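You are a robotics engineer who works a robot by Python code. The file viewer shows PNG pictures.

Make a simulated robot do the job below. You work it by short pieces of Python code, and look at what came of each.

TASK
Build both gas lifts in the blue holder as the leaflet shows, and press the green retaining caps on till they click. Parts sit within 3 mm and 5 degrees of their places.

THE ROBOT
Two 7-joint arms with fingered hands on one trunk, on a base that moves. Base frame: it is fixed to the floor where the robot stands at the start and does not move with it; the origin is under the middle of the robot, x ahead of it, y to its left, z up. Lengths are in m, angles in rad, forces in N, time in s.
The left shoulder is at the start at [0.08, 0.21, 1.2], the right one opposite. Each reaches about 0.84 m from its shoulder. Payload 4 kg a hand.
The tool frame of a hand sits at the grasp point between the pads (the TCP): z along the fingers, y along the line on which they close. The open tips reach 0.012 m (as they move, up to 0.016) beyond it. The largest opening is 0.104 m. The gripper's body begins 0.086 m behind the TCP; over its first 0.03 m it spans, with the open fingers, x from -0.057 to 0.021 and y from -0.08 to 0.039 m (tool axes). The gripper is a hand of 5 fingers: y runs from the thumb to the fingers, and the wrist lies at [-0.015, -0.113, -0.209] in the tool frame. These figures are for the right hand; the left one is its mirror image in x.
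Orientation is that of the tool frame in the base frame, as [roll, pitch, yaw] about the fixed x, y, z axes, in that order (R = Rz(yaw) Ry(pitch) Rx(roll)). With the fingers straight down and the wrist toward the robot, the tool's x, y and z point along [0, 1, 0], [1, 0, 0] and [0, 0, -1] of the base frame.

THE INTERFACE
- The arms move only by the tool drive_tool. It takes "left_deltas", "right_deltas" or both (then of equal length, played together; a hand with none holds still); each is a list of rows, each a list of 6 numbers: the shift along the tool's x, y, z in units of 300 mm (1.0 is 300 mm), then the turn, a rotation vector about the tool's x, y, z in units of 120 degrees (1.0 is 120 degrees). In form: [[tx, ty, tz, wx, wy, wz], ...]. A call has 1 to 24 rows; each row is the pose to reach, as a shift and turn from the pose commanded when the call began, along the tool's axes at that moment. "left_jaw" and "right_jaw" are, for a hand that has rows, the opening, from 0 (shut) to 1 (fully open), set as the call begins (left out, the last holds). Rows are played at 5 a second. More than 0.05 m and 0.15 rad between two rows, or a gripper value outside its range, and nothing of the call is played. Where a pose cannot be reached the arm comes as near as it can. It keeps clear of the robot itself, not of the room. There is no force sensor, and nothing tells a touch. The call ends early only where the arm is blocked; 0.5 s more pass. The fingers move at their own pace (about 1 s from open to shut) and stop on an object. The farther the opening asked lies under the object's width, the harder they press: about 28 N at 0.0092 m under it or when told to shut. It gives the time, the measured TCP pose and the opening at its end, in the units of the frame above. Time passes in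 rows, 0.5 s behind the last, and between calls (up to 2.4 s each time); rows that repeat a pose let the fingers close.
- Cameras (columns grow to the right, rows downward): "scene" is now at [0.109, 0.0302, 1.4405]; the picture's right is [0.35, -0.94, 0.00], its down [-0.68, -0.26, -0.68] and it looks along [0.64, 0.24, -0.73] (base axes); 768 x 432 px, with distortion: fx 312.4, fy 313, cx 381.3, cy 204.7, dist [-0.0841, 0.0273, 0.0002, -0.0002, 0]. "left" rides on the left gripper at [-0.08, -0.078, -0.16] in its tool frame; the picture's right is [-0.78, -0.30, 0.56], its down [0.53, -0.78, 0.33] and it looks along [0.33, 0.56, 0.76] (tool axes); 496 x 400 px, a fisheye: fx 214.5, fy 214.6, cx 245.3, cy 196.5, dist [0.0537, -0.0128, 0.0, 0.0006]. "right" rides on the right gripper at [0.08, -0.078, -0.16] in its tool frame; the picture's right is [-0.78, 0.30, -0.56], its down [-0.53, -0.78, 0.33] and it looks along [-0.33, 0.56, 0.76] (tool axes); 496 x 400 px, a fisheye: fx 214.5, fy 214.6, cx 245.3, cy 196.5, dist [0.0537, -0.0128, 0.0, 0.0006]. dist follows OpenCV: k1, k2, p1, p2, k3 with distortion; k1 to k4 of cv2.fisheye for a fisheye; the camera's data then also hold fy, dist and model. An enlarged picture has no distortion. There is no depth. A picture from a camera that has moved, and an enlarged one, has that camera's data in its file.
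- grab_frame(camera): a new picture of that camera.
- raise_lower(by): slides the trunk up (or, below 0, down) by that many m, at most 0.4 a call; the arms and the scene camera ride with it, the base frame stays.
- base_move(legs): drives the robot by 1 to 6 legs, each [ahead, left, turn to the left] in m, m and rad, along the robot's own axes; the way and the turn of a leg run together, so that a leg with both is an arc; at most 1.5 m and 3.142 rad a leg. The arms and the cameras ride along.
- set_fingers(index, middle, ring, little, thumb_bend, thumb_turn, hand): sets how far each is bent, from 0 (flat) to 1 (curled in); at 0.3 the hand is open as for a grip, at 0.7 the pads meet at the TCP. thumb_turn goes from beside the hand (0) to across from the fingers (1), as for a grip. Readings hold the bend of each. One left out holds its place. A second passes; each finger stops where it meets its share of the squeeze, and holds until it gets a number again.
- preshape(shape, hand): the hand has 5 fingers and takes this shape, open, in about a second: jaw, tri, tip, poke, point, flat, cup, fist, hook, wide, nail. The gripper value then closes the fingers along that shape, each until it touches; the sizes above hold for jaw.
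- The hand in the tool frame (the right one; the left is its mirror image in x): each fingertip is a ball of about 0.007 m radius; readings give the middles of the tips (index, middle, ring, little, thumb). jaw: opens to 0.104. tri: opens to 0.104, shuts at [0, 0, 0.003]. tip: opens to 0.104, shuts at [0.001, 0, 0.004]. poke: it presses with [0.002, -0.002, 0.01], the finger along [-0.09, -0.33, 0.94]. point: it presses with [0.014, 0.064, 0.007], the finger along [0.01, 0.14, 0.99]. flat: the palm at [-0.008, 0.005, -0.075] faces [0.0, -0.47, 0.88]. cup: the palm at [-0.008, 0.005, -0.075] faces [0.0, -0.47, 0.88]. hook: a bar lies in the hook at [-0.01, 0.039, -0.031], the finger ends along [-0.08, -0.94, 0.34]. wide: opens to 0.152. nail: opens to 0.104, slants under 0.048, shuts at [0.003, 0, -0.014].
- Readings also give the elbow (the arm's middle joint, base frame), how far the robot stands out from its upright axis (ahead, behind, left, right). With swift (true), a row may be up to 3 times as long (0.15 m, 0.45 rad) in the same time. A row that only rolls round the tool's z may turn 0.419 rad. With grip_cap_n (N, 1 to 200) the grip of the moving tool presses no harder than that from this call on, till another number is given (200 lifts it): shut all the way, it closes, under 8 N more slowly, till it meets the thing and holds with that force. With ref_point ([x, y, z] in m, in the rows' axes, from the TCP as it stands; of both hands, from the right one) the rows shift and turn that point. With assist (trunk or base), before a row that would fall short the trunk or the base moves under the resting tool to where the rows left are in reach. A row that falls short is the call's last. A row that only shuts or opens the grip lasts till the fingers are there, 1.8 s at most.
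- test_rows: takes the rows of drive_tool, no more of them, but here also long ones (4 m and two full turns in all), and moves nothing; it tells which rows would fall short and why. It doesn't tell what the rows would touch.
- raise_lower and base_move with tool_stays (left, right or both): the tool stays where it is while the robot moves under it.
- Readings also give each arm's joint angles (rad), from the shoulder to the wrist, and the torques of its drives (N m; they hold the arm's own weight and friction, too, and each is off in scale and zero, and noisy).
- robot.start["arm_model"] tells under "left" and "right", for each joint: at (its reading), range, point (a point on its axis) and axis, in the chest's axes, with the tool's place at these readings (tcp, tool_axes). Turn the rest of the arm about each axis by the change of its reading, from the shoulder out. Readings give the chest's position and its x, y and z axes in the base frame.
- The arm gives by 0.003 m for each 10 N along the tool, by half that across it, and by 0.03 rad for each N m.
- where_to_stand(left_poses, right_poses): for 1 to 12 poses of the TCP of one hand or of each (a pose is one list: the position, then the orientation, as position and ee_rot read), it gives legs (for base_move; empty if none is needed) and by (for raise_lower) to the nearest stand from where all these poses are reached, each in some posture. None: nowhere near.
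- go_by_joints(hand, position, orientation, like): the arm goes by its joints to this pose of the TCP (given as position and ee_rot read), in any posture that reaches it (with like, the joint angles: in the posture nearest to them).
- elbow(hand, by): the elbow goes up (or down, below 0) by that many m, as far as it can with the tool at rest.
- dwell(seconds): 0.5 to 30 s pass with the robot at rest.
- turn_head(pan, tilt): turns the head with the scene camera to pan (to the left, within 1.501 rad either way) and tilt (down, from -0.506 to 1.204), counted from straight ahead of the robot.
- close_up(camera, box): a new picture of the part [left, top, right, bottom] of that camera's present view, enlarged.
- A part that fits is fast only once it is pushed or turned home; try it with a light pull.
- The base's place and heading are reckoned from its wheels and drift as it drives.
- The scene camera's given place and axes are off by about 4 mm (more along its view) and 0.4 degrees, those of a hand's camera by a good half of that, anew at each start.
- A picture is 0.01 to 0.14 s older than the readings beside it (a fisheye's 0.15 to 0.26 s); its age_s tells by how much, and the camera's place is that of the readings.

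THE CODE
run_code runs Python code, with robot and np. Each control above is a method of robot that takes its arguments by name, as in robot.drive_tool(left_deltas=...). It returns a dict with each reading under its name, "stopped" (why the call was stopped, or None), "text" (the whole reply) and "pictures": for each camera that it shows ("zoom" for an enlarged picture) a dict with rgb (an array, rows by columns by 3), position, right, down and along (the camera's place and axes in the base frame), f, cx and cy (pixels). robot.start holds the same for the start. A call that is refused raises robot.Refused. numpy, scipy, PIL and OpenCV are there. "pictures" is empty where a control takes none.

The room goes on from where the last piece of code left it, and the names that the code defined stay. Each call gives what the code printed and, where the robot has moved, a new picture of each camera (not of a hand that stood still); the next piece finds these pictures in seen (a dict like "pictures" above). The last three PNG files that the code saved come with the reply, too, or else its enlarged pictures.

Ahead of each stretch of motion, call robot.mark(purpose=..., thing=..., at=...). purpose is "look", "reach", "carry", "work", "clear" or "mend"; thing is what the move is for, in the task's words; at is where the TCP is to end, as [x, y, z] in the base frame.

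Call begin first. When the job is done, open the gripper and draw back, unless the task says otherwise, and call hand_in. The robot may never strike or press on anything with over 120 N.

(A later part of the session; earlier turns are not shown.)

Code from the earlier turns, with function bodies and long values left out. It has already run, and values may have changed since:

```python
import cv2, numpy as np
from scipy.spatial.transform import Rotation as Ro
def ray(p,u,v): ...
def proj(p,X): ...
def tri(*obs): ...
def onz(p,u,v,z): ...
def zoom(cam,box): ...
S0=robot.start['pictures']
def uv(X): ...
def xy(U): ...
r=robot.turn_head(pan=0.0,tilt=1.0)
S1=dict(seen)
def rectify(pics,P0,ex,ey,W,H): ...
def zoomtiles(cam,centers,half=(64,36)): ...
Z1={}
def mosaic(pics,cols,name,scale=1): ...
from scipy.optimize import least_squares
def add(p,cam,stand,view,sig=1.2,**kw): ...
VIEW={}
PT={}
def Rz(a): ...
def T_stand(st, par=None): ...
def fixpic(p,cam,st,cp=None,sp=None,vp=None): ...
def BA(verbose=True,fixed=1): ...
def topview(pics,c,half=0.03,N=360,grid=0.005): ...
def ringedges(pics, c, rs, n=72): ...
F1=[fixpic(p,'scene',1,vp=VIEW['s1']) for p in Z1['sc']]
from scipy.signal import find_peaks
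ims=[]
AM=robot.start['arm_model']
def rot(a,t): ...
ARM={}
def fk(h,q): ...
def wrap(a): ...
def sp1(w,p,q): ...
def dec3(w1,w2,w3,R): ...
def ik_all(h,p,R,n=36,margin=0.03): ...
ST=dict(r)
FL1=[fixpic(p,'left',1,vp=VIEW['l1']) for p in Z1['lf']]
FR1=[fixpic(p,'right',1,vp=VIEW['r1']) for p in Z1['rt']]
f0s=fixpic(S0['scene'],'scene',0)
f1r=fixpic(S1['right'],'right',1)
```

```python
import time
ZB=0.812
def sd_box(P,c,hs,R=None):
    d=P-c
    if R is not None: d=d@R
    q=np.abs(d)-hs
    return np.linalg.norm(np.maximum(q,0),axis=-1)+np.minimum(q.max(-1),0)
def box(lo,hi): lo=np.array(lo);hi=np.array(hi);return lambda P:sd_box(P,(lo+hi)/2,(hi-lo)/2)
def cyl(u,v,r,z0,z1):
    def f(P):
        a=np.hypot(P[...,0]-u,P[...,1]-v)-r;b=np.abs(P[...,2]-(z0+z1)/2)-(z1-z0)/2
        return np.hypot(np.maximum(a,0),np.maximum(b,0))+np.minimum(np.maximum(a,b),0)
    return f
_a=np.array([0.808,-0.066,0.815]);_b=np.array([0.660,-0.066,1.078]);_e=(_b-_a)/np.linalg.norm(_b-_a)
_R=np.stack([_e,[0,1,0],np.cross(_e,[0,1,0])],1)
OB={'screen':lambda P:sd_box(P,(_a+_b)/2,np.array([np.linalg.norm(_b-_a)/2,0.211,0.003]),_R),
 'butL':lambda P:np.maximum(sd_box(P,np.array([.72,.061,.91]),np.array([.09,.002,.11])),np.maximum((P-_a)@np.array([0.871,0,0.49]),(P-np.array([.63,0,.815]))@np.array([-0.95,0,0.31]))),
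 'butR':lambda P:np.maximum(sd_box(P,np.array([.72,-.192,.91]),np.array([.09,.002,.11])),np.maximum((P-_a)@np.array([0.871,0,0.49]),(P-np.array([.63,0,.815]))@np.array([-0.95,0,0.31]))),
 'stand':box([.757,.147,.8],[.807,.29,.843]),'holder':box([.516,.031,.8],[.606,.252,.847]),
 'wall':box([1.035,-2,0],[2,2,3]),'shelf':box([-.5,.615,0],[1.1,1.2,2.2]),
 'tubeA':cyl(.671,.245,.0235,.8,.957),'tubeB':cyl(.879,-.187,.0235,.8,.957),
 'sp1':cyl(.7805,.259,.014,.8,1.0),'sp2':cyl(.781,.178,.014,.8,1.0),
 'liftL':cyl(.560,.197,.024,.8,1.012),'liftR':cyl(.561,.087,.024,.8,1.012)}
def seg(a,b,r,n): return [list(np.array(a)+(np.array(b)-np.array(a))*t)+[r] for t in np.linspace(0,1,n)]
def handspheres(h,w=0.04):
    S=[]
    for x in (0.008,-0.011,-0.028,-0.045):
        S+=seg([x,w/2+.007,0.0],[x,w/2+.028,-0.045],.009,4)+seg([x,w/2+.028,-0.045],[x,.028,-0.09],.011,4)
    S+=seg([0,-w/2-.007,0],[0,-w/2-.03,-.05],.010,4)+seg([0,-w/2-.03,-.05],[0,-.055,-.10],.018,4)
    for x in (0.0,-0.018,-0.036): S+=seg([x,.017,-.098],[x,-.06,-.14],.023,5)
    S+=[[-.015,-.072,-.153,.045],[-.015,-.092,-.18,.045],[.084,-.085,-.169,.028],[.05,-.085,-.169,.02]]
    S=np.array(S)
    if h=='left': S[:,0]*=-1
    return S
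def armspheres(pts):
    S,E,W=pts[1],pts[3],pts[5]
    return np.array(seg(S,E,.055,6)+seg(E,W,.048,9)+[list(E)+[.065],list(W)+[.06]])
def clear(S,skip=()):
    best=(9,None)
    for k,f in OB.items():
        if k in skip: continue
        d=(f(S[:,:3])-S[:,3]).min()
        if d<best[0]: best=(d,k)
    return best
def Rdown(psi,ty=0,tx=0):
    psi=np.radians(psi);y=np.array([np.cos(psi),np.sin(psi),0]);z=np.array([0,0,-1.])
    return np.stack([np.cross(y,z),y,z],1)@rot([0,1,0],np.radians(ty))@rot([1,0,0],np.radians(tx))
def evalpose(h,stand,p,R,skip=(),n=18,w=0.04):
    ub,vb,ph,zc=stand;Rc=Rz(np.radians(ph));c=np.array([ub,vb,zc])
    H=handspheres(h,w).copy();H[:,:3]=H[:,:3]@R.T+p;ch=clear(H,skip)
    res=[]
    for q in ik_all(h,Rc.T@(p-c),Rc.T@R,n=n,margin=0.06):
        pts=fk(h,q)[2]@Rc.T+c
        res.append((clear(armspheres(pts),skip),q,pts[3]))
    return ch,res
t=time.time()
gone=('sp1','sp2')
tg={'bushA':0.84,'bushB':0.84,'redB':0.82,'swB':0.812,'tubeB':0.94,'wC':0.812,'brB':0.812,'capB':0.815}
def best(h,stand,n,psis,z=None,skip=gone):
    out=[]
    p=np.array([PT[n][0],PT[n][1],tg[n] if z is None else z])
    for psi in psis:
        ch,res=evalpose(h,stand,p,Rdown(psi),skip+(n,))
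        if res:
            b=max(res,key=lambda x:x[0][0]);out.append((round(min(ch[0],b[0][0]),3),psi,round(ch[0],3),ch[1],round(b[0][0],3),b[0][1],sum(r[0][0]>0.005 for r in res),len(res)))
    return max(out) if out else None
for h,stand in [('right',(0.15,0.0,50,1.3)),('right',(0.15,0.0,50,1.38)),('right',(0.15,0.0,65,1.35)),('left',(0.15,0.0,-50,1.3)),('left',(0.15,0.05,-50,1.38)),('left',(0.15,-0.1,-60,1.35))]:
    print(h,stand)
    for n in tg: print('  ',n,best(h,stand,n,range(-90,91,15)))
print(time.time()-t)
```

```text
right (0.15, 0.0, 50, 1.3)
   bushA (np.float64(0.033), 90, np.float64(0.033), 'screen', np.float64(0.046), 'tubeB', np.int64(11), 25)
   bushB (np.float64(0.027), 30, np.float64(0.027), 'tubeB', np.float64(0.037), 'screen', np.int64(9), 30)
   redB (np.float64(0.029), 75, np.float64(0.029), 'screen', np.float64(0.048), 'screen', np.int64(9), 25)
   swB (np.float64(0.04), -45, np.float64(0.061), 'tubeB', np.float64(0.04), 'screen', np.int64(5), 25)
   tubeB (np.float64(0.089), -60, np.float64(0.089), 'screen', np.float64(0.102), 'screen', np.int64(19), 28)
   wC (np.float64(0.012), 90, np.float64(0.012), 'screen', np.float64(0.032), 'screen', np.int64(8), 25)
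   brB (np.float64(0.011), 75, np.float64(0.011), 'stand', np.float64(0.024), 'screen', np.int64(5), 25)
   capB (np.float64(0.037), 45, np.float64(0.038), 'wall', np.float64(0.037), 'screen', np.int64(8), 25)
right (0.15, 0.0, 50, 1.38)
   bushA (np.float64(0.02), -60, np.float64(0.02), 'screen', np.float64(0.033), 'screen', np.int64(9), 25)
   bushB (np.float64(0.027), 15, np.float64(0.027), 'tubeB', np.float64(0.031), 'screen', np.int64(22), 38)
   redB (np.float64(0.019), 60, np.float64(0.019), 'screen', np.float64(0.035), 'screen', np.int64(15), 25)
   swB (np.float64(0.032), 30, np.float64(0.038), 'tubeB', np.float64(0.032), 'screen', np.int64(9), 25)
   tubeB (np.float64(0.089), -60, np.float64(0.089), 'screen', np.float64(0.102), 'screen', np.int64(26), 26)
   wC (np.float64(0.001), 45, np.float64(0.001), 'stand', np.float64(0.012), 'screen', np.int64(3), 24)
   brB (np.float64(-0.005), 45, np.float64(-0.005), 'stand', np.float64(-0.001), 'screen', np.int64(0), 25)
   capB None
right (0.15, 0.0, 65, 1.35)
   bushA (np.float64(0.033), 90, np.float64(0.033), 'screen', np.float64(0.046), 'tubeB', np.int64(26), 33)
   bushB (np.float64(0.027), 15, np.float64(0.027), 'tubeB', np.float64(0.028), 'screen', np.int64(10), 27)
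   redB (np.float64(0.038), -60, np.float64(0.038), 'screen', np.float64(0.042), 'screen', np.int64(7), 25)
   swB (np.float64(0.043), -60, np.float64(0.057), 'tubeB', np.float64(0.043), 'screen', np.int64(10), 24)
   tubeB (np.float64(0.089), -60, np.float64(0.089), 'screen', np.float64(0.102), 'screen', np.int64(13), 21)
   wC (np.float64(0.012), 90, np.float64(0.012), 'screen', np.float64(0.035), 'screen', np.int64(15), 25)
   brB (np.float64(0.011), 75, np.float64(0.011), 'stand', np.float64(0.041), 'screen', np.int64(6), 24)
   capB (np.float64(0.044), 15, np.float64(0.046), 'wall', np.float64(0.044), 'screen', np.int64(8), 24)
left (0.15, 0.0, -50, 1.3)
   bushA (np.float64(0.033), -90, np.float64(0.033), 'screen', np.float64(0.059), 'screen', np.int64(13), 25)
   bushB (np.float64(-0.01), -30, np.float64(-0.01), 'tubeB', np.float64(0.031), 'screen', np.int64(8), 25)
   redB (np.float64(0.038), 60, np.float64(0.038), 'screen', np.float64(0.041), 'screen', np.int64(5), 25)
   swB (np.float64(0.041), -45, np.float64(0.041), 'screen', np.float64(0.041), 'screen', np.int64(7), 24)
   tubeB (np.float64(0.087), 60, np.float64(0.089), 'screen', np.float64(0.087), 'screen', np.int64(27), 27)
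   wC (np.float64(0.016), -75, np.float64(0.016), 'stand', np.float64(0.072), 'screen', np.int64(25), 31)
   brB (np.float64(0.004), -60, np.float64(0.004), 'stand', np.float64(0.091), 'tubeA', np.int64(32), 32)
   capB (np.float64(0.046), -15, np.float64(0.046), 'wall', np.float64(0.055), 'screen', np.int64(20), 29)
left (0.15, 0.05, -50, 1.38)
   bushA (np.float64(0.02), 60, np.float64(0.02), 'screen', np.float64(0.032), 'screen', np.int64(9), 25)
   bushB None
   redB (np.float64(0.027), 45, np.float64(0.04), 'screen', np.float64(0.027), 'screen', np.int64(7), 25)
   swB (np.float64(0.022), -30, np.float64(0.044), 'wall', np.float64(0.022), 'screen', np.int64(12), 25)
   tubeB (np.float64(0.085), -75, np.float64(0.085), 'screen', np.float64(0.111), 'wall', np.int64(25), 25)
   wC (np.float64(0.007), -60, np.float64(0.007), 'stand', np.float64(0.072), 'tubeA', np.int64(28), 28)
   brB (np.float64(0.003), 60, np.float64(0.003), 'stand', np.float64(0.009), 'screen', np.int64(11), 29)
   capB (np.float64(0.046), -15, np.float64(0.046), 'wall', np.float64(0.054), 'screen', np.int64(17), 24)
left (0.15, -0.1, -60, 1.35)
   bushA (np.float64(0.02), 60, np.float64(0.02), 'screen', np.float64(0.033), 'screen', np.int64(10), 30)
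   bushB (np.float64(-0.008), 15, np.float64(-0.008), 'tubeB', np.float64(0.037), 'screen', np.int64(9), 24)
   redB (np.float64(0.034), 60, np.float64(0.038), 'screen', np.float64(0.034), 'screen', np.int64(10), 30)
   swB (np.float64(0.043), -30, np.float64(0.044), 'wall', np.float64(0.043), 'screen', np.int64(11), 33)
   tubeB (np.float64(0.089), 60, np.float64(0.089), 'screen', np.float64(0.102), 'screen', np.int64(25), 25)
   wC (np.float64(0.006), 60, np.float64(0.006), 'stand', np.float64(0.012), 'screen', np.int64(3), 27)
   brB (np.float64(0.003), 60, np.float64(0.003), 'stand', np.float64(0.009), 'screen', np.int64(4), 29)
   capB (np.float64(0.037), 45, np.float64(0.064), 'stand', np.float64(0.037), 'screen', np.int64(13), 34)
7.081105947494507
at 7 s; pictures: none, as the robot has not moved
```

```python
from scipy.spatial.transform import Slerp
from scipy.interpolate import CubicSpline
CUR=1   # current stand id
def keep(r):
    global ST
    ST.update({k:v for k,v in r.items() if k!='pictures'})
    if r.get('stopped'): print('STOPPED:',r['stopped'])
    return r
def pose(h,s=None):
    s=ST if s is None else s
    Rw,tw=T_stand(CUR)
    return Rw@np.array(s[h+'_position'])+tw, Rw@Ro.from_euler('xyz',s[h+'_ee_rot']).as_matrix()
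def chest():
    Rw,tw=T_stand(CUR);Rc=np.array(ST['chest axes']).T;U,_,Vt=np.linalg.svd(Rc)
    return Rw@np.array(ST['chest position'])+tw,Rw@U@Vt
def tobase(p):
    Rw,tw=T_stand(CUR);return [round(float(x),4) for x in Rw.T@(np.array(p)-tw)]
def mark(purpose,thing,p): robot.mark(purpose=purpose,thing=thing,at=tobase(p))
def desc(R):
    y=R[:,1];psi=np.degrees(np.arctan2(y[1],y[0]));E=Rdown(psi).T@R
    return np.round([psi,*np.degrees(Ro.from_matrix(E).as_rotvec()[[1,0]])],2)
def show(h):
    p,R=pose(h);Rw,tw=T_stand(CUR)
    print(h,'tcp',p,'psi,ty,tx',desc(R),'w',ST[h+'_grip_width'],'elbow',np.round(Rw@np.array(ST[h+'_elbow'])+tw,3),'q',ST[h+'_joint angles'],'tau',ST[h+'_joint torques'],'zc',ST['chest position'][2],'t',ST['clock'])
def path(p0,R0,wps,step=0.04,astep=0.125,rnd=0.03,ease=True,endstep=None):
    # polyline through waypoints with rounded corners, resampled with easing
    P=[np.array(p0)];Rs=[R0]
    for w in wps:
        P.append(np.array(w[0],float));Rs.append(Rs[-1] if w[1] is None else w[1])
    P=np.array(P);ro=Ro.from_matrix(np.array(Rs))
    L=np.array([max(np.linalg.norm(P[i+1]-P[i]),(ro[i].inv()*ro[i+1]).magnitude()*step/astep,1e-6) for i in range(len(P)-1)])
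    s=np.concatenate([[0],np.cumsum(L)]);sl=Slerp(s,ro)
    def lin(t): return np.array([np.interp(t,s,P[:,k]) for k in range(3)])
    def at(t):
        for i in range(1,len(P)-1):
            d=min(rnd,L[i-1]*0.45,L[i]*0.45)
            if abs(t-s[i])<d:
                f=(t-s[i]+d)/(2*d);return (1-f)**2*lin(s[i]-d)+2*f*(1-f)*P[i]+f*f*lin(s[i]+d)
        return lin(t)
    T=s[-1]
    for n in range(max(1,int(np.ceil(T/step-1e-9))),400):
        k=np.arange(n)+0.5
        w=np.minimum(1,np.minimum((k+0.4)/1.8,(n-k+0.2)/2.4)) if ease else np.ones(n)
        w=w/w.sum()*T
        if w.max()<=step*1.0001: break
    ts=np.minimum(np.cumsum(w),T)
    return [(at(t),sl(t).as_matrix()) for t in ts]
def torows(p0,R0,poses):
    return [[float(x) for x in np.concatenate([R0.T@(p-p0)/0.3,Ro.from_matrix(R0.T@R).as_rotvec()/np.radians(120)])] for p,R in poses]
def track(h,poses,q=None,ch=None,skip=(),w=0.04,verbose=True,held=None):
    c,Rc=chest() if ch is None else ch
    q=np.array(ST[h+'_joint angles']) if q is None else q.copy();lim=ARM[h]['lim'];out=[]
    for k,(p,R) in enumerate(poses):
        pl=Rc.T@(p-c);Rl=Rc.T@R
        for it in range(30):
            pc,Rr,pts,axs=fk(h,q);e=np.concatenate([pl-pc,Ro.from_matrix(Rl@Rr.T).as_rotvec()*0.3])
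            if np.linalg.norm(e)<1e-4: break
            J=np.concatenate([np.cross(axs,pc-pts).T,axs.T*0.3])
            m=np.minimum(q-lim[:,0],lim[:,1]-q);Wt=np.ones(7)
            dq=J.T@np.linalg.solve(J@J.T+1e-4*np.eye(6),e)
            toward=np.sign(dq)==np.sign(q-lim.mean(1));Wt[toward]=np.clip(m[toward]/0.3,0.001,1)
            dq=Wt*(J.T@np.linalg.solve((J*Wt)@J.T+1e-4*np.eye(6),e));dq*=min(1,0.1/np.abs(dq).max())
            q=np.clip(q+dq,lim[:,0],lim[:,1])
        pts=fk(h,q)[2]@Rc.T+c;H=handspheres(h,w).copy();H[:,:3]=H[:,:3]@R.T+p
        a=clear(armspheres(pts),skip);b=clear(H,skip);hh=(9,None)
        if held is not None:
            Hh=np.array(held,float).copy();Hh[:,:3]=Hh[:,:3]@R.T+p;hh=clear(Hh,skip)
        out.append((np.linalg.norm(e),a,b,hh,q.copy(),pts[3]))
        if verbose==2: print(k,p,'err %.4f'%np.linalg.norm(e),'arm %.3f %s'%a,'hand %.3f %s'%b,'held %.3f %s'%hh,np.round(q,2),np.round(pts[3],3))
    if verbose: print('rows',len(poses),'maxerr %.4f'%max(o[0] for o in out),'arm %.3f %s'%min(o[1] for o in out),'hand %.3f %s'%min(o[2] for o in out),'held %.3f %s'%min((o[3] for o in out),key=lambda x:x[0]),'end q',np.round(q,2),'elbow',np.round(out[-1][5],3))
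    return out
def plan(h,wps,skip=(),w=0.04,held=None,verbose=True,test=True,**kw):
    p0,R0=pose(h);ps=path(p0,R0,wps,**kw);track(h,ps,skip=skip,w=w,held=held,verbose=verbose)
    if test:
        sub=ps if len(ps)<=24 else [ps[int(round(i))] for i in np.linspace(0,len(ps)-1,24)]
        t=robot.test_rows(**{h+'_deltas':torows(p0,R0,sub)});print(t['text'][:600])
    return ps
def play(h,ps,jaw=None,p0R0=None,**kw):
    p0,R0=pose(h) if p0R0 is None else p0R0
    for i in range(0,len(ps),24):
        a={h+'_deltas':torows(p0,R0,ps[i:i+24])}
        if jaw is not None and i==0: a[h+'_jaw']=float(np.clip(jaw,0,1))
        r=keep(robot.drive_tool(**a,**kw))
        if r.get('stopped'): break
        p0,R0=ps[i:i+24][-1]
    show(h);return r
def go(h,wps,jaw=None,cap=None,**kw):
    p0,R0=pose(h);ps=path(p0,R0,wps,**kw)
    return play(h,ps,jaw,**({} if cap is None else dict(grip_cap_n=cap)))
def grip(h,jaw,cap=None):
    r=keep(robot.drive_tool(**{h+'_deltas':[[0.]*6],h+'_jaw':float(jaw)},**({} if cap is None else dict(grip_cap_n=cap))));show(h);print(ST[h+'_fingertips']);return r
# ---------- vision
def frame(cam):
    r=robot.grab_frame(camera=cam);return r['pictures'][cam]
def look(cam,X,size=0.08,full=None):
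    # enlarged picture round the board-frame point X, corrected
    f=fixpic(frame(cam) if full is None else full,cam,CUR);X=np.array(X,float)
    c=proj(f,X)[0];d=np.linalg.norm(X-f['position']);H,W=f['rgb'].shape[:2]
    hw=max(size/2/d*f['f'],W/12);hh=hw*(H/W if cam=='scene' else 1)
    if cam=='scene': hh=max(size/2/d*f['f'],H/12);hw=hh*W/H
    c=np.clip(c,[hw,hh],[W-hw,H-hh])
    raw=zoom(cam,[c[0]-hw,c[1]-hh,c[0]+hw,c[1]+hh]);p=fixpic(raw,cam,CUR);p['raw']=raw;p['cam']=cam;p['st']=CUR
    return p
def axisof(t): a=np.array([t[0],t[1],1.]);return a/np.linalg.norm(a)
def mpoints(model,x,cam,n=48):
    c=x[:3];a=axisof(x[3:5]);v=cam-c;e1=v-a*(a@v);dist=np.linalg.norm(e1);e1/=dist;e2=np.cross(a,e1);P=[];T=[]
    for m in model:
        if m[0]=='sil':
            _,r0,z0,r1,z1=m
            for s in (1,-1):
                t=np.linspace(0,1,max(4,int(abs(z1-z0)/0.003)))[:,None];r=r0+(r1-r0)*t;ca=r/dist
                P.append(c+a*(z0+(z1-z0)*t)+r*(ca*e1+s*np.sqrt(1-ca**2)*e2));T.append(np.tile(a,(len(t),1)))
        else:
            k,r,z=m[:3];lo,hi={'all':(0,360),'near':(-75,75),'far':(105,255)}[k] if isinstance(k,str) else k
            t=np.radians(np.linspace(lo,hi,max(5,int(n*(hi-lo)/360)),endpoint=False))[:,None]
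            P.append(c+a*z+r*(np.cos(t)*e1+np.sin(t)*e2));T.append(-np.sin(t)*e1+np.cos(t)*e2)
    return np.concatenate(P),np.concatenate(T)
def fit(pics,model,c,tilt=(0,0),sig=(.01,.01,.01,1e-5,1e-5),L=(10,6,3,2),thr=2.0,mask=None,quiet=False):
    x0=np.array([*c,*tilt],float);x=x0.copy();sig=np.array(sig)
    models=model if isinstance(model[0],list) else [model]*len(pics)
    ims=[cv2.GaussianBlur(np.sqrt(p['rgb'].astype(np.float32)*128),(0,0),0.8) for p in pics]
    for l in L:
        D=[]
        for p,im,mo in zip(pics,ims,models):
            P,T=mpoints(mo,x,p['position']);q=proj(p,P);t=proj(p,P+T*1e-4)-q;t/=np.linalg.norm(t,axis=1)[:,None]+1e-12;nr=np.stack([-t[:,1],t[:,0]],1)
            s=np.arange(-l-1,l+1.01,0.25);g=0
            for o in (-1.5,0,1.5):
                Q=(q[:,None]+s[None,:,None]*nr[:,None]+o*t[:,None]).astype(np.float32)
                g=g+cv2.remap(im,Q[...,0],Q[...,1],cv2.INTER_CUBIC,borderMode=cv2.BORDER_REPLICATE)/3
            g=np.linalg.norm(g[:,4:]-g[:,:-4],axis=2);s2=s[2:-2]
            ispk=np.zeros_like(g,bool);ispk[:,1:-1]=(g[:,1:-1]>=g[:,:-2])&(g[:,1:-1]>=g[:,2:])
            sc=np.minimum(g,25)*ispk*np.exp(-0.5*(s2/(l*0.9))**2);k=sc.argmax(1);ii=np.arange(len(k));gm=g[ii,k]
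            H,W=im.shape[:2];ok=(gm>thr)&ispk[ii,k]&(q[:,0]>2)&(q[:,1]>2)&(q[:,0]<W-3)&(q[:,1]<H-3)
            if mask is not None: ok&=mask(p,P)
            D.append((p,mo,q+s2[k][:,None]*nr,nr,ok))
        def res(x):
            return np.concatenate([(((proj(p,mpoints(mo,x,p['position'])[0])-tq)*nr).sum(1))[ok] for p,mo,tq,nr,ok in D]+[(x-x0)/sig])
        x=least_squares(res,x,loss='cauchy',f_scale=max(0.6,l/4),x_scale=[1e-3]*3+[1e-2]*2).x
    rr=res(x)[:-5]
    if not quiet: print('fit',x[:3],'tilt deg',np.round(np.degrees(x[3:]),2),'inl %d/%d'%((np.abs(rr)<1).sum(),sum(len(d[4]) for d in D)),'med %.2f'%np.median(np.abs(rr)))
    return x
def overlay(p,items,X=None,half=None,out=600):
    im=p['rgb'];H,W=im.shape[:2]
    if X is None: c=np.array([W/2,H/2]);hw=min(H,W)/2
    else:
        c=proj(p,X)[0];hw=half/((np.array(X)-p['position'])@p['along'])*p['f']
    k=out/(2*hw);M=np.array([[k,0,out/2-k*c[0]],[0,k,out/2-k*c[1]]])
    im=cv2.warpAffine(np.ascontiguousarray(im),M,(out,out),flags=cv2.INTER_CUBIC);im=(255*(im/255.)**0.75).astype(np.uint8)
    cols=[(0,255,0),(255,0,255),(0,255,255),(255,255,0)]
    for j,(mo,x) in enumerate(items):
        P=mpoints(mo,np.array(x),p['position'])[0] if mo is not None else np.atleast_2d(x)
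        for q in proj(p,P): cv2.circle(im,(int((k*(q[0]-c[0])+out/2)*16),int((k*(q[1]-c[1])+out/2)*16)),18,cols[j%4],-1,cv2.LINE_AA,4)
    return im
M_HOLE=[('all',.01435,0)]
M_SPR=[((-130,130),.0139,0),('sil',.014,-.10,.014,-.004),('sil',.005,.006,.005,.038)]
xs=[fit([F1[0],FL1[0]],M_SPR,PT[n],sig=(.01,.01,.01,.02,.02),L=(4,3,2)) for n in ('sp1','sp2')]
xh=[fit([F1[2],FL1[3]],M_HOLE,PT[n],L=(4,3,2)) for n in ('holeL','holeR')]
mosaic([overlay(p,[(M_SPR,x) for x in xs],[.78,.22,.93],.1) for p in (F1[0],FL1[0])]+[overlay(p,[(M_HOLE,x) for x in xh],[.56,.14,.847],.08) for p in (F1[2],FL1[3])],2,'a.png')
```

```text
fit [0.7806 0.2593 0.9579] tilt deg [-0.35 -0.18] inl 206/236 med 0.26
fit [0.7813 0.179  0.9579] tilt deg [-0.1  -0.04] inl 185/236 med 0.35
fit [0.5605 0.1972 0.848 ] tilt deg [0. 0.] inl 92/96 med 0.24
fit [0.5614 0.087  0.8482] tilt deg [ 0. -0.] inl 90/96 med 0.21
a.png tile 600 600
at 7 s; pictures: a.png
```

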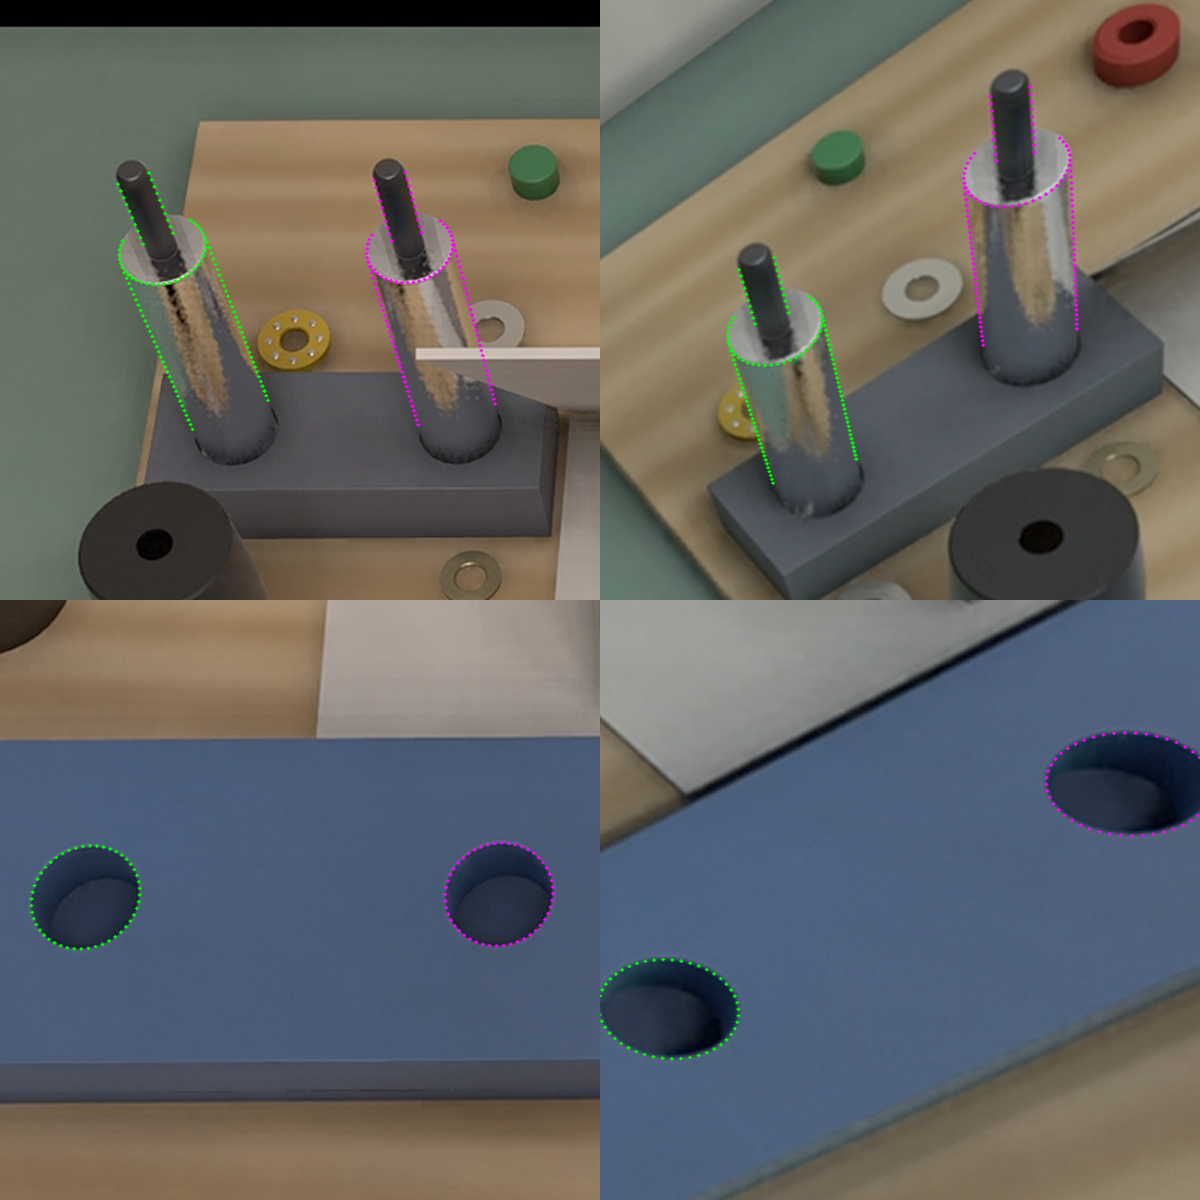

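```python
keep(r) if 'chest axes' in r else None
c,Rc=chest();print(c,desc(pose('left')[1]));show('left');show('right')
SP1=xs[0][:3].copy();SP2=xs[1][:3].copy();HL=xh[0][:3].copy();HR=xh[1][:3].copy()
for dz in (0.10,0.15):
    p0,R0=pose('left');p0=p0-[0,0,dz];ch=(c-[0,0,dz],Rc)
    ps=path(p0,R0,[([.76,.28,1.10],Rdown(-45)),([SP1[0],SP1[1],1.03],None),([SP1[0],SP1[1],.943],None),([SP1[0],SP1[1],1.0],None),([.74,.33,1.02],None),([.60,.32,1.02],Rdown(-60)),([.56,.197,1.0],Rdown(-70)),([.56,.087,1.0],None),([.56,.087,.945],None)])
    o=track('left',ps,ch=ch,skip=('sp1','liftL','liftR'),w=0.06,verbose=2 if dz==0.15 else 1)
```

```text
[0.1507 0.0001 1.4591] [-0.02 -0.11  0.21]
left tcp [0.5124 0.463  1.3499] psi,ty,tx [-0.02 -0.11  0.21] w 0.1036 elbow [0.264 0.457 1.292] q [1.393, 1.037, -0.459, 1.84, 1.115, -2.012, -0.145] tau [0.25, 11.45, 2.36, 1.08, 0.22, 0.89, -0.01] zc 1.4591 t 7.1
right tcp [ 0.6902 -0.3292  1.3912] psi,ty,tx [-0.07 -0.06  0.15] w 0.1037 elbow [ 0.489 -0.074  1.509] q [-0.424, 1.758, 1.239, 1.564, -1.168, -1.621, -1.087] tau [0.37, 15.03, -6.65, -0.52, 0.71, 0.66, 0.02] zc 1.4591 t 7.1
rows 29 maxerr 0.0000 arm 0.082 shelf hand 0.024 sp2 held 9.000 None end q [ 0.93  0.28 -1.15  1.68  0.78 -1.41 -0.94] elbow [0.259 0.28  1.069]
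0 [0.5272 0.4521 1.1939] err 0.0000 arm 0.082 shelf hand 0.098 shelf held 9.000 None [ 1.35  1.03 -0.49  1.82  1.1  -1.98 -0.16] [0.273 0.453 1.139]
1 [0.5568 0.4302 1.182 ] err 0.0000 arm 0.094 shelf hand 0.112 shelf held 9.000 None [ 1.28  1.01 -0.53  1.79  1.09 -1.92 -0.19] [0.289 0.447 1.136]
2 [0.5863 0.4084 1.1701] err 0.0000 arm 0.105 shelf hand 0.125 shelf held 9.000 None [ 1.2   1.01 -0.58  1.74  1.08 -1.86 -0.23] [0.306 0.441 1.135]
3 [0.6159 0.3865 1.1581] err 0.0000 arm 0.115 shelf hand 0.139 shelf held 9.000 None [ 1.13  1.01 -0.61  1.68  1.07 -1.8  -0.28] [0.323 0.435 1.135]
4 [0.6455 0.3646 1.1462] err 0.0000 arm 0.122 shelf hand 0.154 shelf held 9.000 None [ 1.04  1.02 -0.65  1.6   1.08 -1.74 -0.34] [0.341 0.428 1.138]
5 [0.6751 0.3427 1.1342] err 0.0000 arm 0.130 shelf hand 0.169 shelf held 9.000 None [ 0.96  1.03 -0.67  1.5   1.08 -1.68 -0.41] [0.361 0.42  1.142]
6 [0.7047 0.3209 1.1223] err 0.0000 arm 0.139 shelf hand 0.157 sp2 held 9.000 None [ 0.87  1.06 -0.69  1.38  1.1  -1.62 -0.49] [0.382 0.411 1.149]
7 [0.7343 0.299  1.1104] err 0.0000 arm 0.150 shelf hand 0.127 sp2 held 9.000 None [ 0.78  1.1  -0.71  1.25  1.12 -1.56 -0.59] [0.404 0.4   1.159]
8 [0.7588 0.2801 1.0921] err 0.0000 arm 0.163 shelf hand 0.099 sp2 held 9.000 None [ 0.69  1.12 -0.72  1.11  1.14 -1.51 -0.69] [0.422 0.387 1.164]
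9 [0.7719 0.2681 1.0596] err 0.0000 arm 0.174 shelf hand 0.066 sp2 held 9.000 None [ 0.65  1.08 -0.74  1.05  1.12 -1.43 -0.73] [0.425 0.376 1.155]
10 [0.7794 0.2605 1.0231] err 0.0000 arm 0.184 shelf hand 0.037 sp2 held 9.000 None [ 0.63  1.03 -0.76  0.99  1.1  -1.35 -0.77] [0.423 0.366 1.143]
11 [0.7806 0.2593 0.9847] err 0.0000 arm 0.180 screen hand 0.028 sp2 held 9.000 None [ 0.62  0.98 -0.77  0.94  1.09 -1.28 -0.83] [0.417 0.359 1.13 ]
12 [0.7806 0.2593 0.956 ] err 0.0000 arm 0.166 tubeA hand 0.024 sp2 held 9.000 None [ 0.61  0.95 -0.77  0.9   1.09 -1.22 -0.88] [0.413 0.354 1.122]
13 [0.7805 0.2595 0.9785] err 0.0000 arm 0.177 screen hand 0.028 sp2 held 9.000 None [ 0.61  0.97 -0.77  0.93  1.09 -1.26 -0.84] [0.416 0.358 1.129]
14 [0.7719 0.2745 1.0036] err 0.0000 arm 0.181 shelf hand 0.042 sp2 held 9.000 None [ 0.66  1.   -0.76  0.99  1.1  -1.33 -0.82] [0.412 0.369 1.134]
15 [0.7535 0.3064 1.0133] err 0.0000 arm 0.158 shelf hand 0.074 sp2 held 9.000 None [ 0.74  0.99 -0.75  1.04  1.12 -1.4  -0.86] [0.397 0.383 1.132]
16 [0.7277 0.3264 1.0193] err 0.0000 arm 0.136 shelf hand 0.083 tubeA held 9.000 None [ 0.83  0.96 -0.75  1.12  1.13 -1.46 -0.89] [0.379 0.393 1.125]
17 [0.6907 0.3265 1.02  ] err 0.0000 arm 0.132 shelf hand 0.064 tubeA held 9.000 None [ 0.91  0.9  -0.76  1.25  1.15 -1.55 -0.93] [0.355 0.396 1.111]
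18 [0.6521 0.3237 1.02  ] err 0.0000 arm 0.130 shelf hand 0.057 tubeA held 9.000 None [ 1.    0.83 -0.78  1.39  1.17 -1.63 -0.97] [0.33  0.395 1.096]
19 [0.6151 0.319  1.0197] err 0.0001 arm 0.131 shelf hand 0.061 tubeA held 9.000 None [ 1.09  0.77 -0.8   1.5   1.18 -1.72 -1.01] [0.308 0.391 1.083]
20 [0.5925 0.2962 1.0161] err 0.0000 arm 0.152 shelf hand 0.054 tubeA held 9.000 None [ 1.12  0.7  -0.83  1.61  1.18 -1.76 -1.01] [0.295 0.38  1.071]
21 [0.5805 0.2601 1.0103] err 0.0000 arm 0.184 shelf hand 0.045 tubeA held 9.000 None [ 1.1   0.64 -0.87  1.69  1.15 -1.76 -0.97] [0.29  0.366 1.061]
22 [0.5687 0.2237 1.0043] err 0.0000 arm 0.197 shelf hand 0.044 screen held 9.000 None [ 1.08  0.58 -0.92  1.77  1.12 -1.75 -0.94] [0.287 0.353 1.052]
23 [0.561  0.1865 1.0005] err 0.0000 arm 0.176 screen hand 0.032 screen held 9.000 None [ 1.03  0.54 -0.97  1.82  1.08 -1.73 -0.89] [0.288 0.341 1.046]
24 [0.56  0.148 1.   ] err 0.0000 arm 0.154 screen hand 0.031 screen held 9.000 None [ 0.95  0.52 -1.    1.86  1.03 -1.68 -0.8 ] [0.295 0.332 1.043]
25 [0.56   0.1094 0.9999] err 0.0000 arm 0.136 screen hand 0.031 screen held 9.000 None [ 0.85  0.52 -1.03  1.87  0.98 -1.62 -0.7 ] [0.307 0.325 1.044]
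26 [0.56   0.0877 0.983 ] err 0.0000 arm 0.117 screen hand 0.035 screen held 9.000 None [ 0.82  0.48 -1.07  1.85  0.92 -1.56 -0.68] [0.304 0.315 1.039]
27 [0.56   0.087  0.9563] err 0.0000 arm 0.100 screen hand 0.039 screen held 9.000 None [ 0.86  0.41 -1.1   1.81  0.87 -1.52 -0.76] [0.288 0.305 1.031]
28 [0.56  0.087 0.945] err 0.0000 arm 0.094 screen hand 0.044 screen held 9.000 None [ 0.87  0.39 -1.12  1.79  0.85 -1.5  -0.79] [0.282 0.301 1.028]
rows 29 maxerr 0.0001 arm 0.082 shelf hand 0.024 sp2 held 9.000 None end q [ 0.87  0.39 -1.12  1.79  0.85 -1.5  -0.79] elbow [0.282 0.301 1.028]
at 7 s; pictures: none, as the robot has not moved
```

```python
mark("reach","gas spring",[SP1[0],SP1[1],1.03])
keep(robot.raise_lower(by=-0.12));keep(robot.preshape(shape='tri',hand='left'));show('left');print(ST['left_fingertips'],ST['left_bend'])
ps=plan('left',[([.765,.275,1.10],Rdown(-45)),([SP1[0],SP1[1],1.025],None)],skip=('sp1',),w=0.06)
r=play('left',ps,jaw=0.55);print(ST['left_fingertips'],ST['left_bend'])
```

```text
left tcp [0.5113 0.4626 1.2309] psi,ty,tx [-0.02 -0.23  0.21] w 0.1021 elbow [0.262 0.455 1.172] q [1.393, 1.038, -0.459, 1.84, 1.115, -2.012, -0.145] tau [0.23, 11.22, 2.5, 0.97, 0.16, 0.95, -0.09] zc 1.339 t 10.0
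[[-0.0093, 0.0582, 0.0032], [0.0089, 0.0589, 0.0038], [0.0253, -0.0079, -0.052], [0.0374, -0.0086, -0.0561], [0.0002, -0.0592, 0.002]] [0.31, 0.3, 0.93, 0.92, 0.3, 0.97]
rows 12 maxerr 0.0000 arm 0.082 shelf hand 0.038 sp2 held 9.000 None end q [ 0.62  1.   -0.77  0.95  1.09 -1.29 -0.81] elbow [0.419 0.361 1.164]
every row is in reach
left fingertips at the last pose, as now bent (base frame): [[0.705, 0.459, 1.022], [0.714, 0.475, 1.021], [0.661, 0.519, 1.077], [0.665, 0.53, 1.081], [0.604, 0.519, 1.023]]
left tcp [0.7793 0.2583 1.0235] psi,ty,tx [-44.94   0.06   0.15] w 0.0563 elbow [0.413 0.374 1.173] q [0.665, 1.018, -0.878, 0.993, 1.162, -1.26, -0.771] tau [0.25, 14.96, 3.12, 4.16, 0.65, 0.54, -0.01] zc 1.3404 t 13.4
[[-0.0093, 0.036, 0.0044], [0.0084, 0.0359, 0.0036], [0.0252, -0.0071, -0.0549], [0.0358, -0.0079, -0.0623], [0.0, -0.0359, 0.0031]] [0.48, 0.48, 0.95, 0.96, 0.49, 1.0]
at 13 s; pictures: scene, right, left
```

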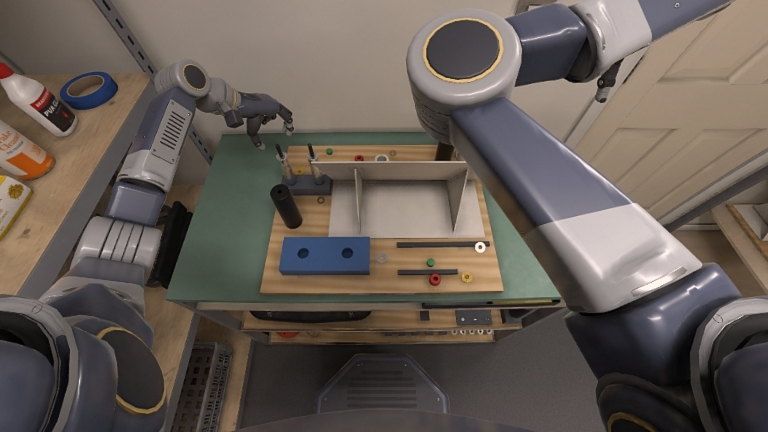

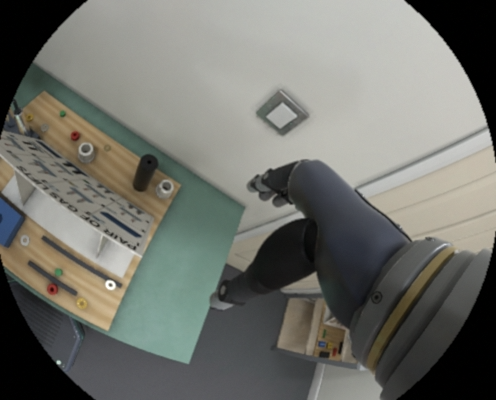

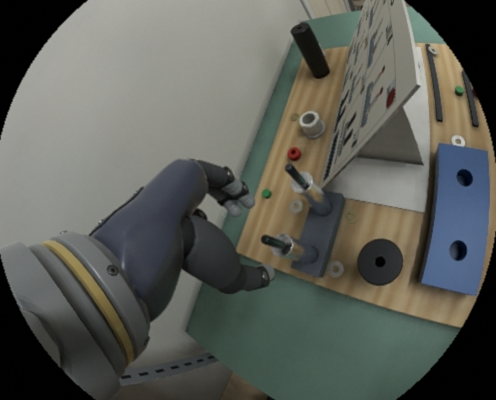

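```python
M_W=[('all',.0135,0),('all',.00575,0)];M_SW=[('all',.011,0),('all',.00575,0)];M_BR=[('all',.0135,0),('all',.0056,0)]
M_TUBE=[('all',.0055,0)];M_BUSH=[('all',.0145,0)];M_RED=[('all',.0056,0)];M_CAP=[('far',.0095,-.001),('near',.0095,-.011),('sil',.0095,-.011,.0095,-.001)]
MOD={'wA':M_W,'wC':M_W,'wD':M_W,'swA':M_SW,'swB':M_SW,'brA':M_BR,'brB':M_BR,'holeL':M_HOLE,'holeR':M_HOLE,'tubeA':M_TUBE,'tubeB':M_TUBE,'bushA':M_BUSH,'bushB':M_BUSH,'redA':M_RED,'redB':M_RED,'capA':M_CAP,'capB':M_CAP}
def survey(cam,view,names,L=(12,7,4,2),name='a.png',save=True):
    f=frame(cam);ims=[];got={}
    for n in names:
        ff=fixpic(f,cam,CUR);c=proj(ff,PT[n])[0]
        if not(0<c[0]<f['rgb'].shape[1] and 0<c[1]<f['rgb'].shape[0]): print(n,'out of view');continue
        p=look(cam,PT[n],0.05,full=f)
        x=fit([p],MOD[n],PT[n],sig=(.02,.02,1e-5,1e-5,1e-5),L=L,quiet=True)
        q=proj(p,x[:3])[0];got[n]=(p['raw'],cam,CUR,view,n,q[0],q[1]);print(n,np.round((x[:3]-PT[n])*1000,1),end='; ')
        im=overlay(p,[(MOD[n],x)],x[:3],.022,300);cv2.putText(im,n,(5,20),0,.7,(255,255,255),2);ims.append(im)
    print()
    if save: mosaic(ims,5,name)
    return got
def accept(got,bad=(),sig=0.7):
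    for n,g in got.items():
        if n not in bad: add(g[0],g[1],g[2],g[3],sig,**{n:(g[5],g[6])})
g1=survey('left','l2',['wC','wD','swA','swB','holeL','holeR','tubeA','bushA','redB','capB','wA','tubeB'],name='a.png')
g2=survey('scene','s2',['wA','swA','swB','brA','brB','holeL','holeR','tubeA','redA','capA','capB'],name='b.png')
pl=look('left',[.78,.259,1.0],.11);psn=look('scene',[.78,.30,1.06],.25)
tp,tR=pose('left');tips=np.array(ST['left_fingertips'])@tR.T+tp
mosaic([overlay(p,[(M_SPR,xs[0]),(None,tips)],out=700) for p in (pl,psn)],2,'c.png')
```

```text
wC [-0.1 -1.8  0. ]; wD [-0.2 -1.6  0. ]; swA [-0.6 -2.2  0. ]; swB [ 0.8 -2.5 -0. ]; holeL [-0.9 -2.3  0. ]; holeR [-1.1 -3.3 -0. ]; tubeA [-0.9 -1.9 -0. ]; bushA [ 0.7 -1.7 -0. ]; redB [ 0.9 -3.  -0. ]; capB [ 1.  -1.9  0. ]; wA [-0.7 -3.8  0. ]; tubeB [ 1.7 -4.6 -0. ]; 
a.png tile 300 300
wA [-0.2 -0.3  0. ]; swA [-0.4  0.2  0. ]; swB [-0.2 -0.1 -0. ]; brA [-0.1 -0.2 -0. ]; brB [-0.4 -0.5 -0. ]; holeL [-0.4 -0.4 -0. ]; holeR [-0.5 -0.3 -0. ]; tubeA [-0.5 -0.2 -0. ]; redA [-0.5 -0.1 -0. ]; capA [ 0.4 -0.4  0. ]; capB [1.  0.5 0. ]; 
b.png tile 300 300
c.png tile 700 700
at 13 s; pictures: a.png, b.png, c.png
```

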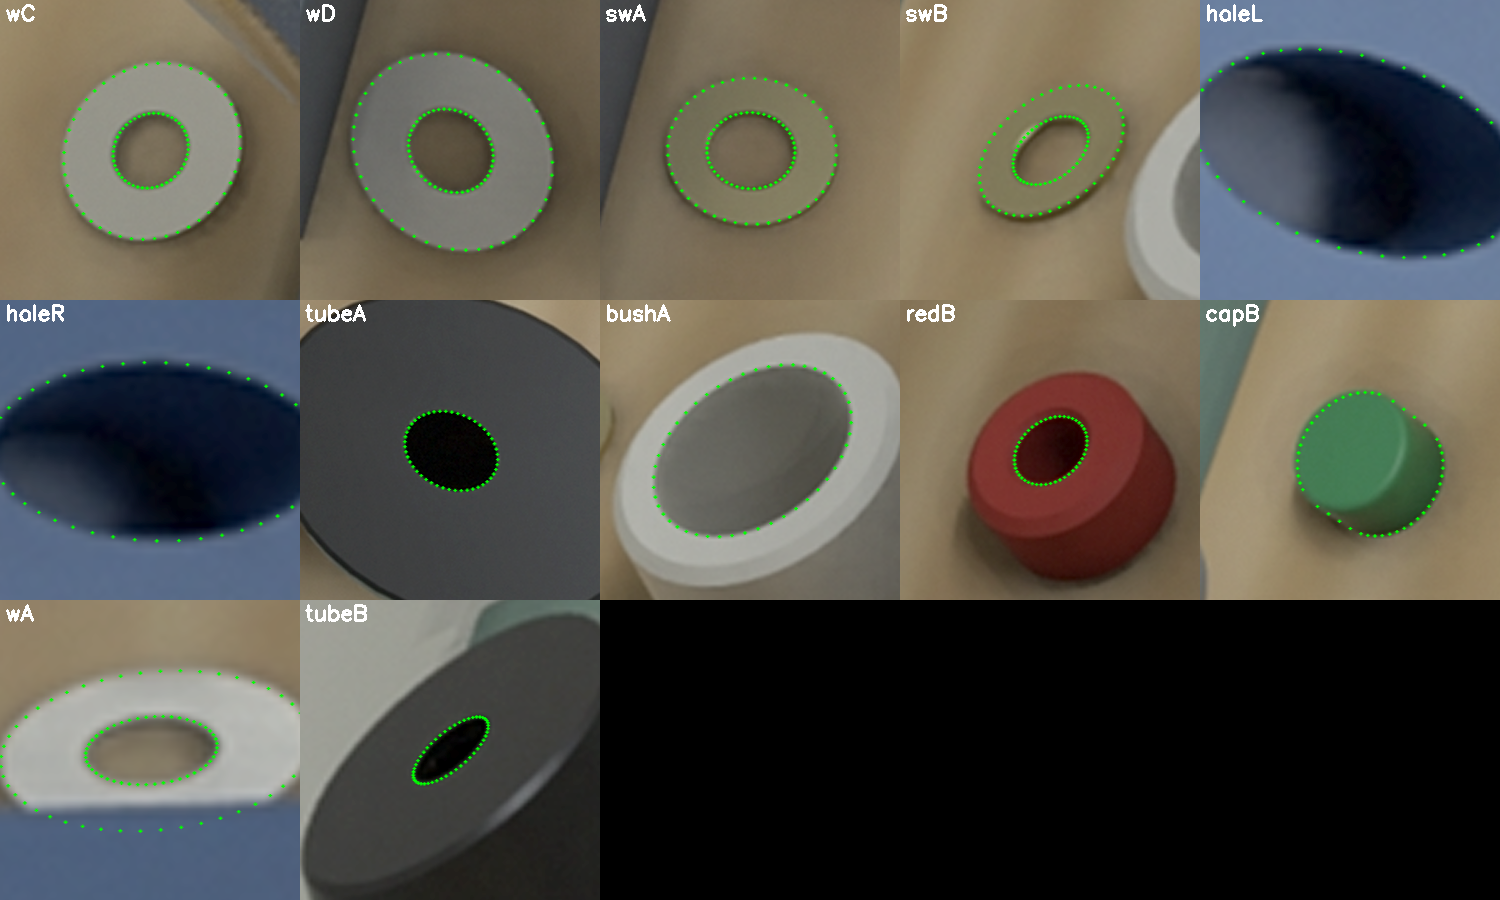

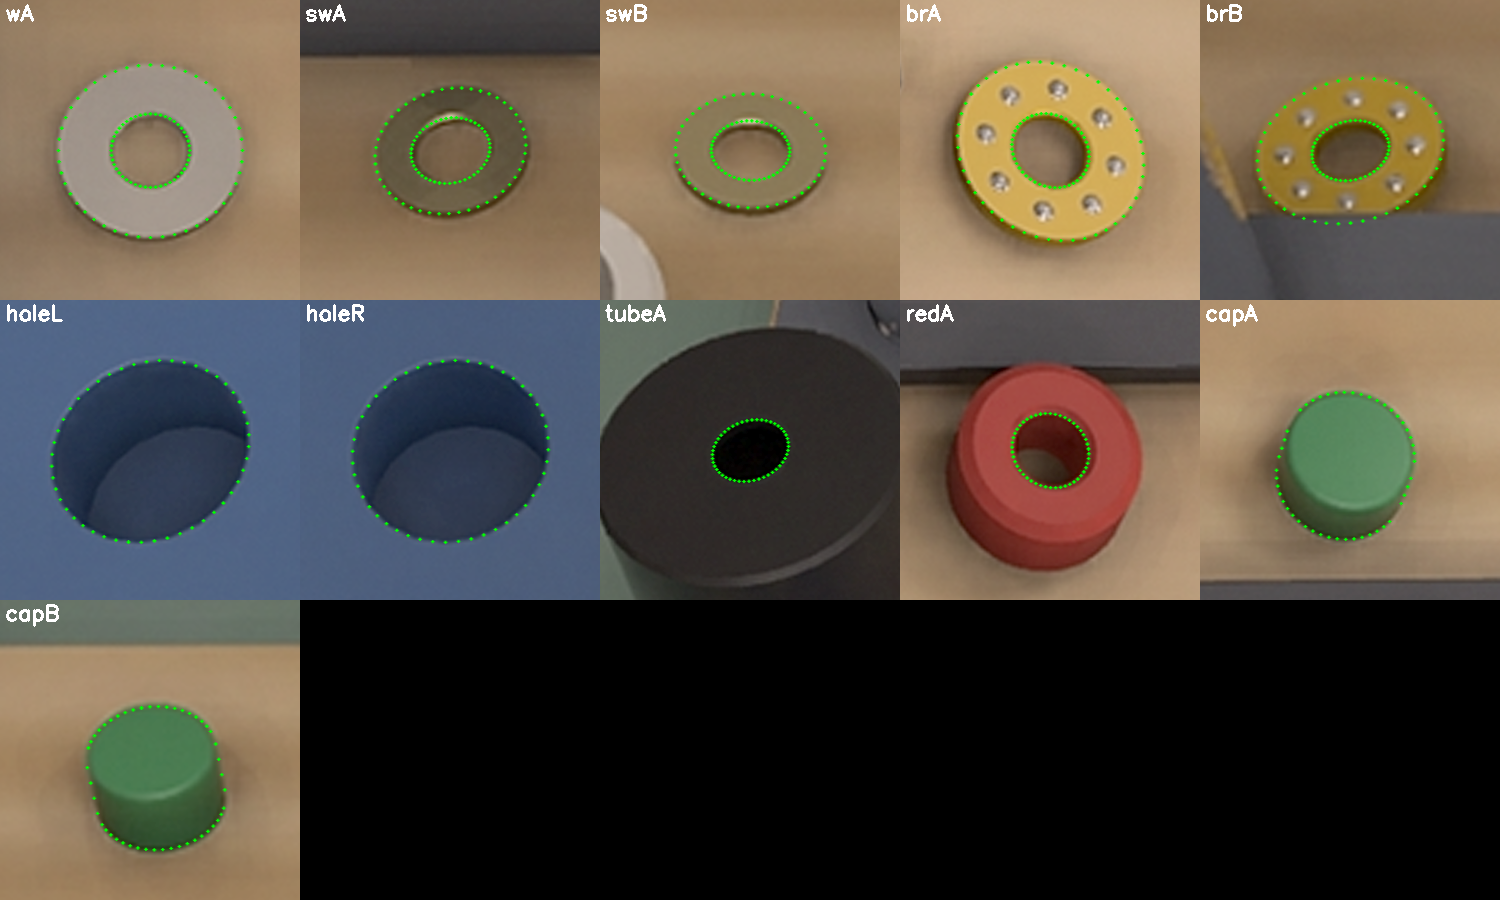

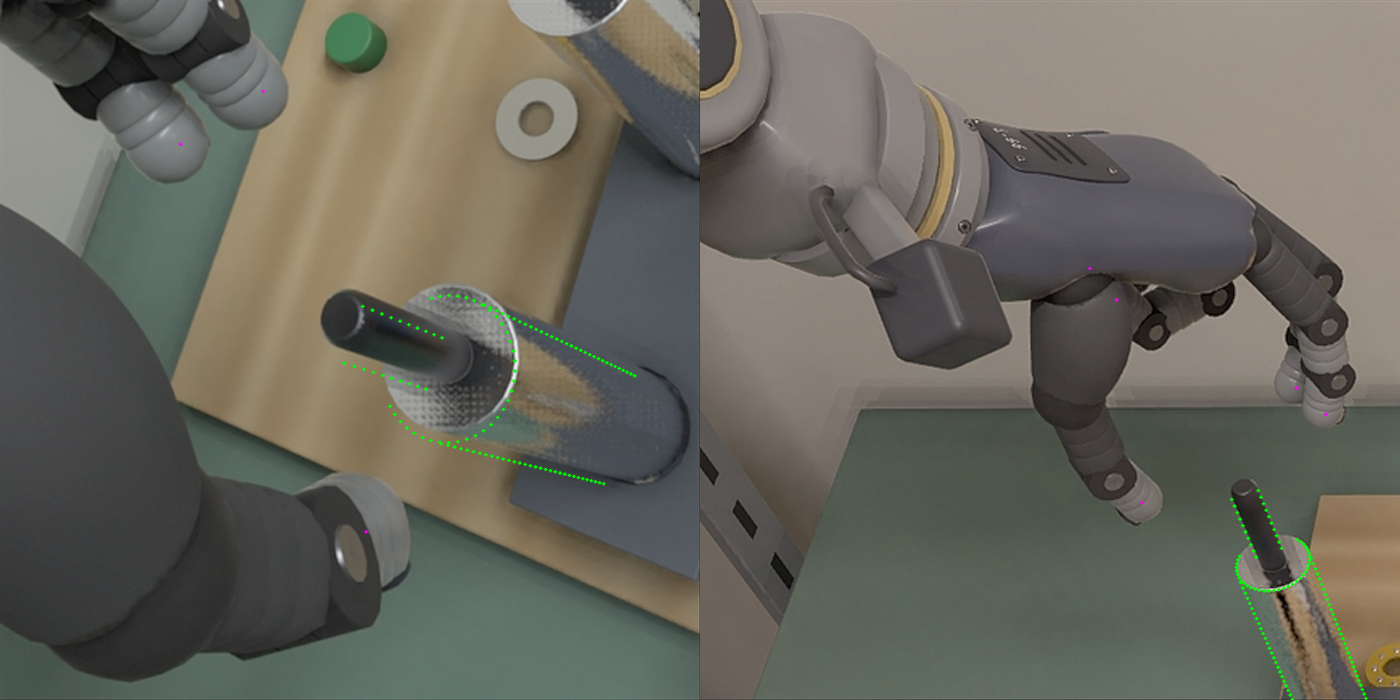

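```python
accept(g1,bad=('wA',));accept(g2,bad=('brB',))
x=fit([pl],M_SPR,xs[0][:3],tilt=xs[0][3:],sig=(.01,.01,1e-5,1e-5,1e-5),L=(14,8,4,2));q=proj(pl,x[:3])[0];add(pl['raw'],'left',1,'l2',0.7,sp1=q)
x=fit([psn],M_SPR,xs[0][:3],tilt=xs[0][3:],sig=(.01,.01,1e-5,1e-5,1e-5),L=(6,4,2));q=proj(psn,x[:3])[0];add(psn['raw'],'scene',1,'s2',0.7,sp1=q)
BA()
print({k:VIEW[k] for k in VIEW})
def refix(p,view=None):
    q=fixpic(p['raw'],p['cam'],p['st'],vp=VIEW.get(view));q.update(raw=p['raw'],cam=p['cam'],st=p['st']);return q
pl=refix(pl);psn=refix(psn)
x=fit([pl,psn],M_SPR,PT['sp1'],sig=(.01,.01,.01,.02,.02),L=(6,4,2))
mosaic([overlay(p,[(M_SPR,x),(None,tips)],[.78,.259,1.01],.06,out=700) for p in (pl,psn)],2,'c.png')
```

```text
fit [0.7815 0.2572 0.9579] tilt deg [-0.35 -0.18] inl 80/118 med 0.33
fit [0.7804 0.2589 0.9579] tilt deg [-0.35 -0.18] inl 93/118 med 0.23
rms 0.4700072176851949
 outlier l0 wD [ 2.2389 -1.9498]
{'scene': array([-0.0017,  0.0017, -0.0007, -0.0068, -0.002 , -0.0013]), 'left': array([-0.002 ,  0.001 , -0.0049,  0.0032,  0.0005, -0.0015]), 'right': array([ 0.0001,  0.0011,  0.0002, -0.0011, -0.    ,  0.0005])} {0: array([ 0.0037, -0.001 ,  0.0074]), 1: array([-0.,  0., -0.])}
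bBL [0.947  0.304  0.8139] 3
capB [0.9172 0.1663 0.8258] 5
redB [0.8799 0.0705 0.8324] 4
bushA [0.8542 0.0011 0.8562] 4
swB [ 0.9138 -0.0343  0.8173] 5
brB [0.8393 0.2519 0.8186] 2
wC [0.8451 0.1779 0.8163] 4
swA [0.7361 0.1753 0.8178] 6
tubeA [0.6681 0.2439 0.9591] 6
sp1 [0.7789 0.2579 0.9592] 5
sp2 [0.7789 0.1776 0.9589] 3
rod1 [0.7781 0.2577 1.001 ] 5
rod2 [0.779  0.1775 1.0008] 5
scTL [0.6574 0.1433 1.0797] 3
bBR [ 0.9525 -0.2958  0.8136] 3
tubeB [ 0.8769 -0.1871  0.9585] 7
bushB [ 0.9017 -0.2569  0.8534] 3
hBL [0.6027 0.2514 0.8494] 4
hBR [0.6038 0.0315 0.8503] 4
hFL [0.514  0.2508 0.8479] 3
hFR [0.5158 0.0303 0.8479] 3
holeL [0.5582 0.1959 0.8507] 6
holeR [0.5593 0.0861 0.8505] 6
wA [0.5601 0.0006 0.8172] 6
wB [ 0.5871 -0.2562  0.8222] 5
capA [ 0.5452 -0.1227  0.8265] 4
redA [ 0.4997 -0.1295  0.8323] 4
brA [ 0.5073 -0.2106  0.8196] 5
bFR [ 0.474  -0.2994  0.8128] 4
wD [0.7365 0.2676 0.8169] 3
bFL [0.4682 0.299  0.8134] 2
scTR [ 0.6605 -0.2766  1.0785] 2
{'l0': array([-0.0002, -0.0003, -0.0001,  0.0005, -0.0001, -0.0008]), 'l1': array([ 0.0001,  0.0001, -0.0001, -0.0002,  0.0003,  0.0001]), 'r0': array([-0.0001,  0.    , -0.0001,  0.0001, -0.0002, -0.0001]), 'r1': array([ 0.0001,  0.    ,  0.0001, -0.0002,  0.0002,  0.0001]), 's0': array([-0.    ,  0.0001, -0.0002, -0.0002,  0.0001,  0.0001]), 's1': array([ 0.    ,  0.    ,  0.0001,  0.0001, -0.0003, -0.0004]), 'l2': array([ 0.0001,  0.0002,  0.0002, -0.0001, -0.0001,  0.0004]), 's2': array([-0.    , -0.0001,  0.0001, -0.    ,  0.0001,  0.0002])}
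fit [0.7779 0.2576 0.9616] tilt deg [ 0.33 -0.03] inl 167/236 med 0.44
c.png tile 700 700
at 13 s; pictures: c.png
```

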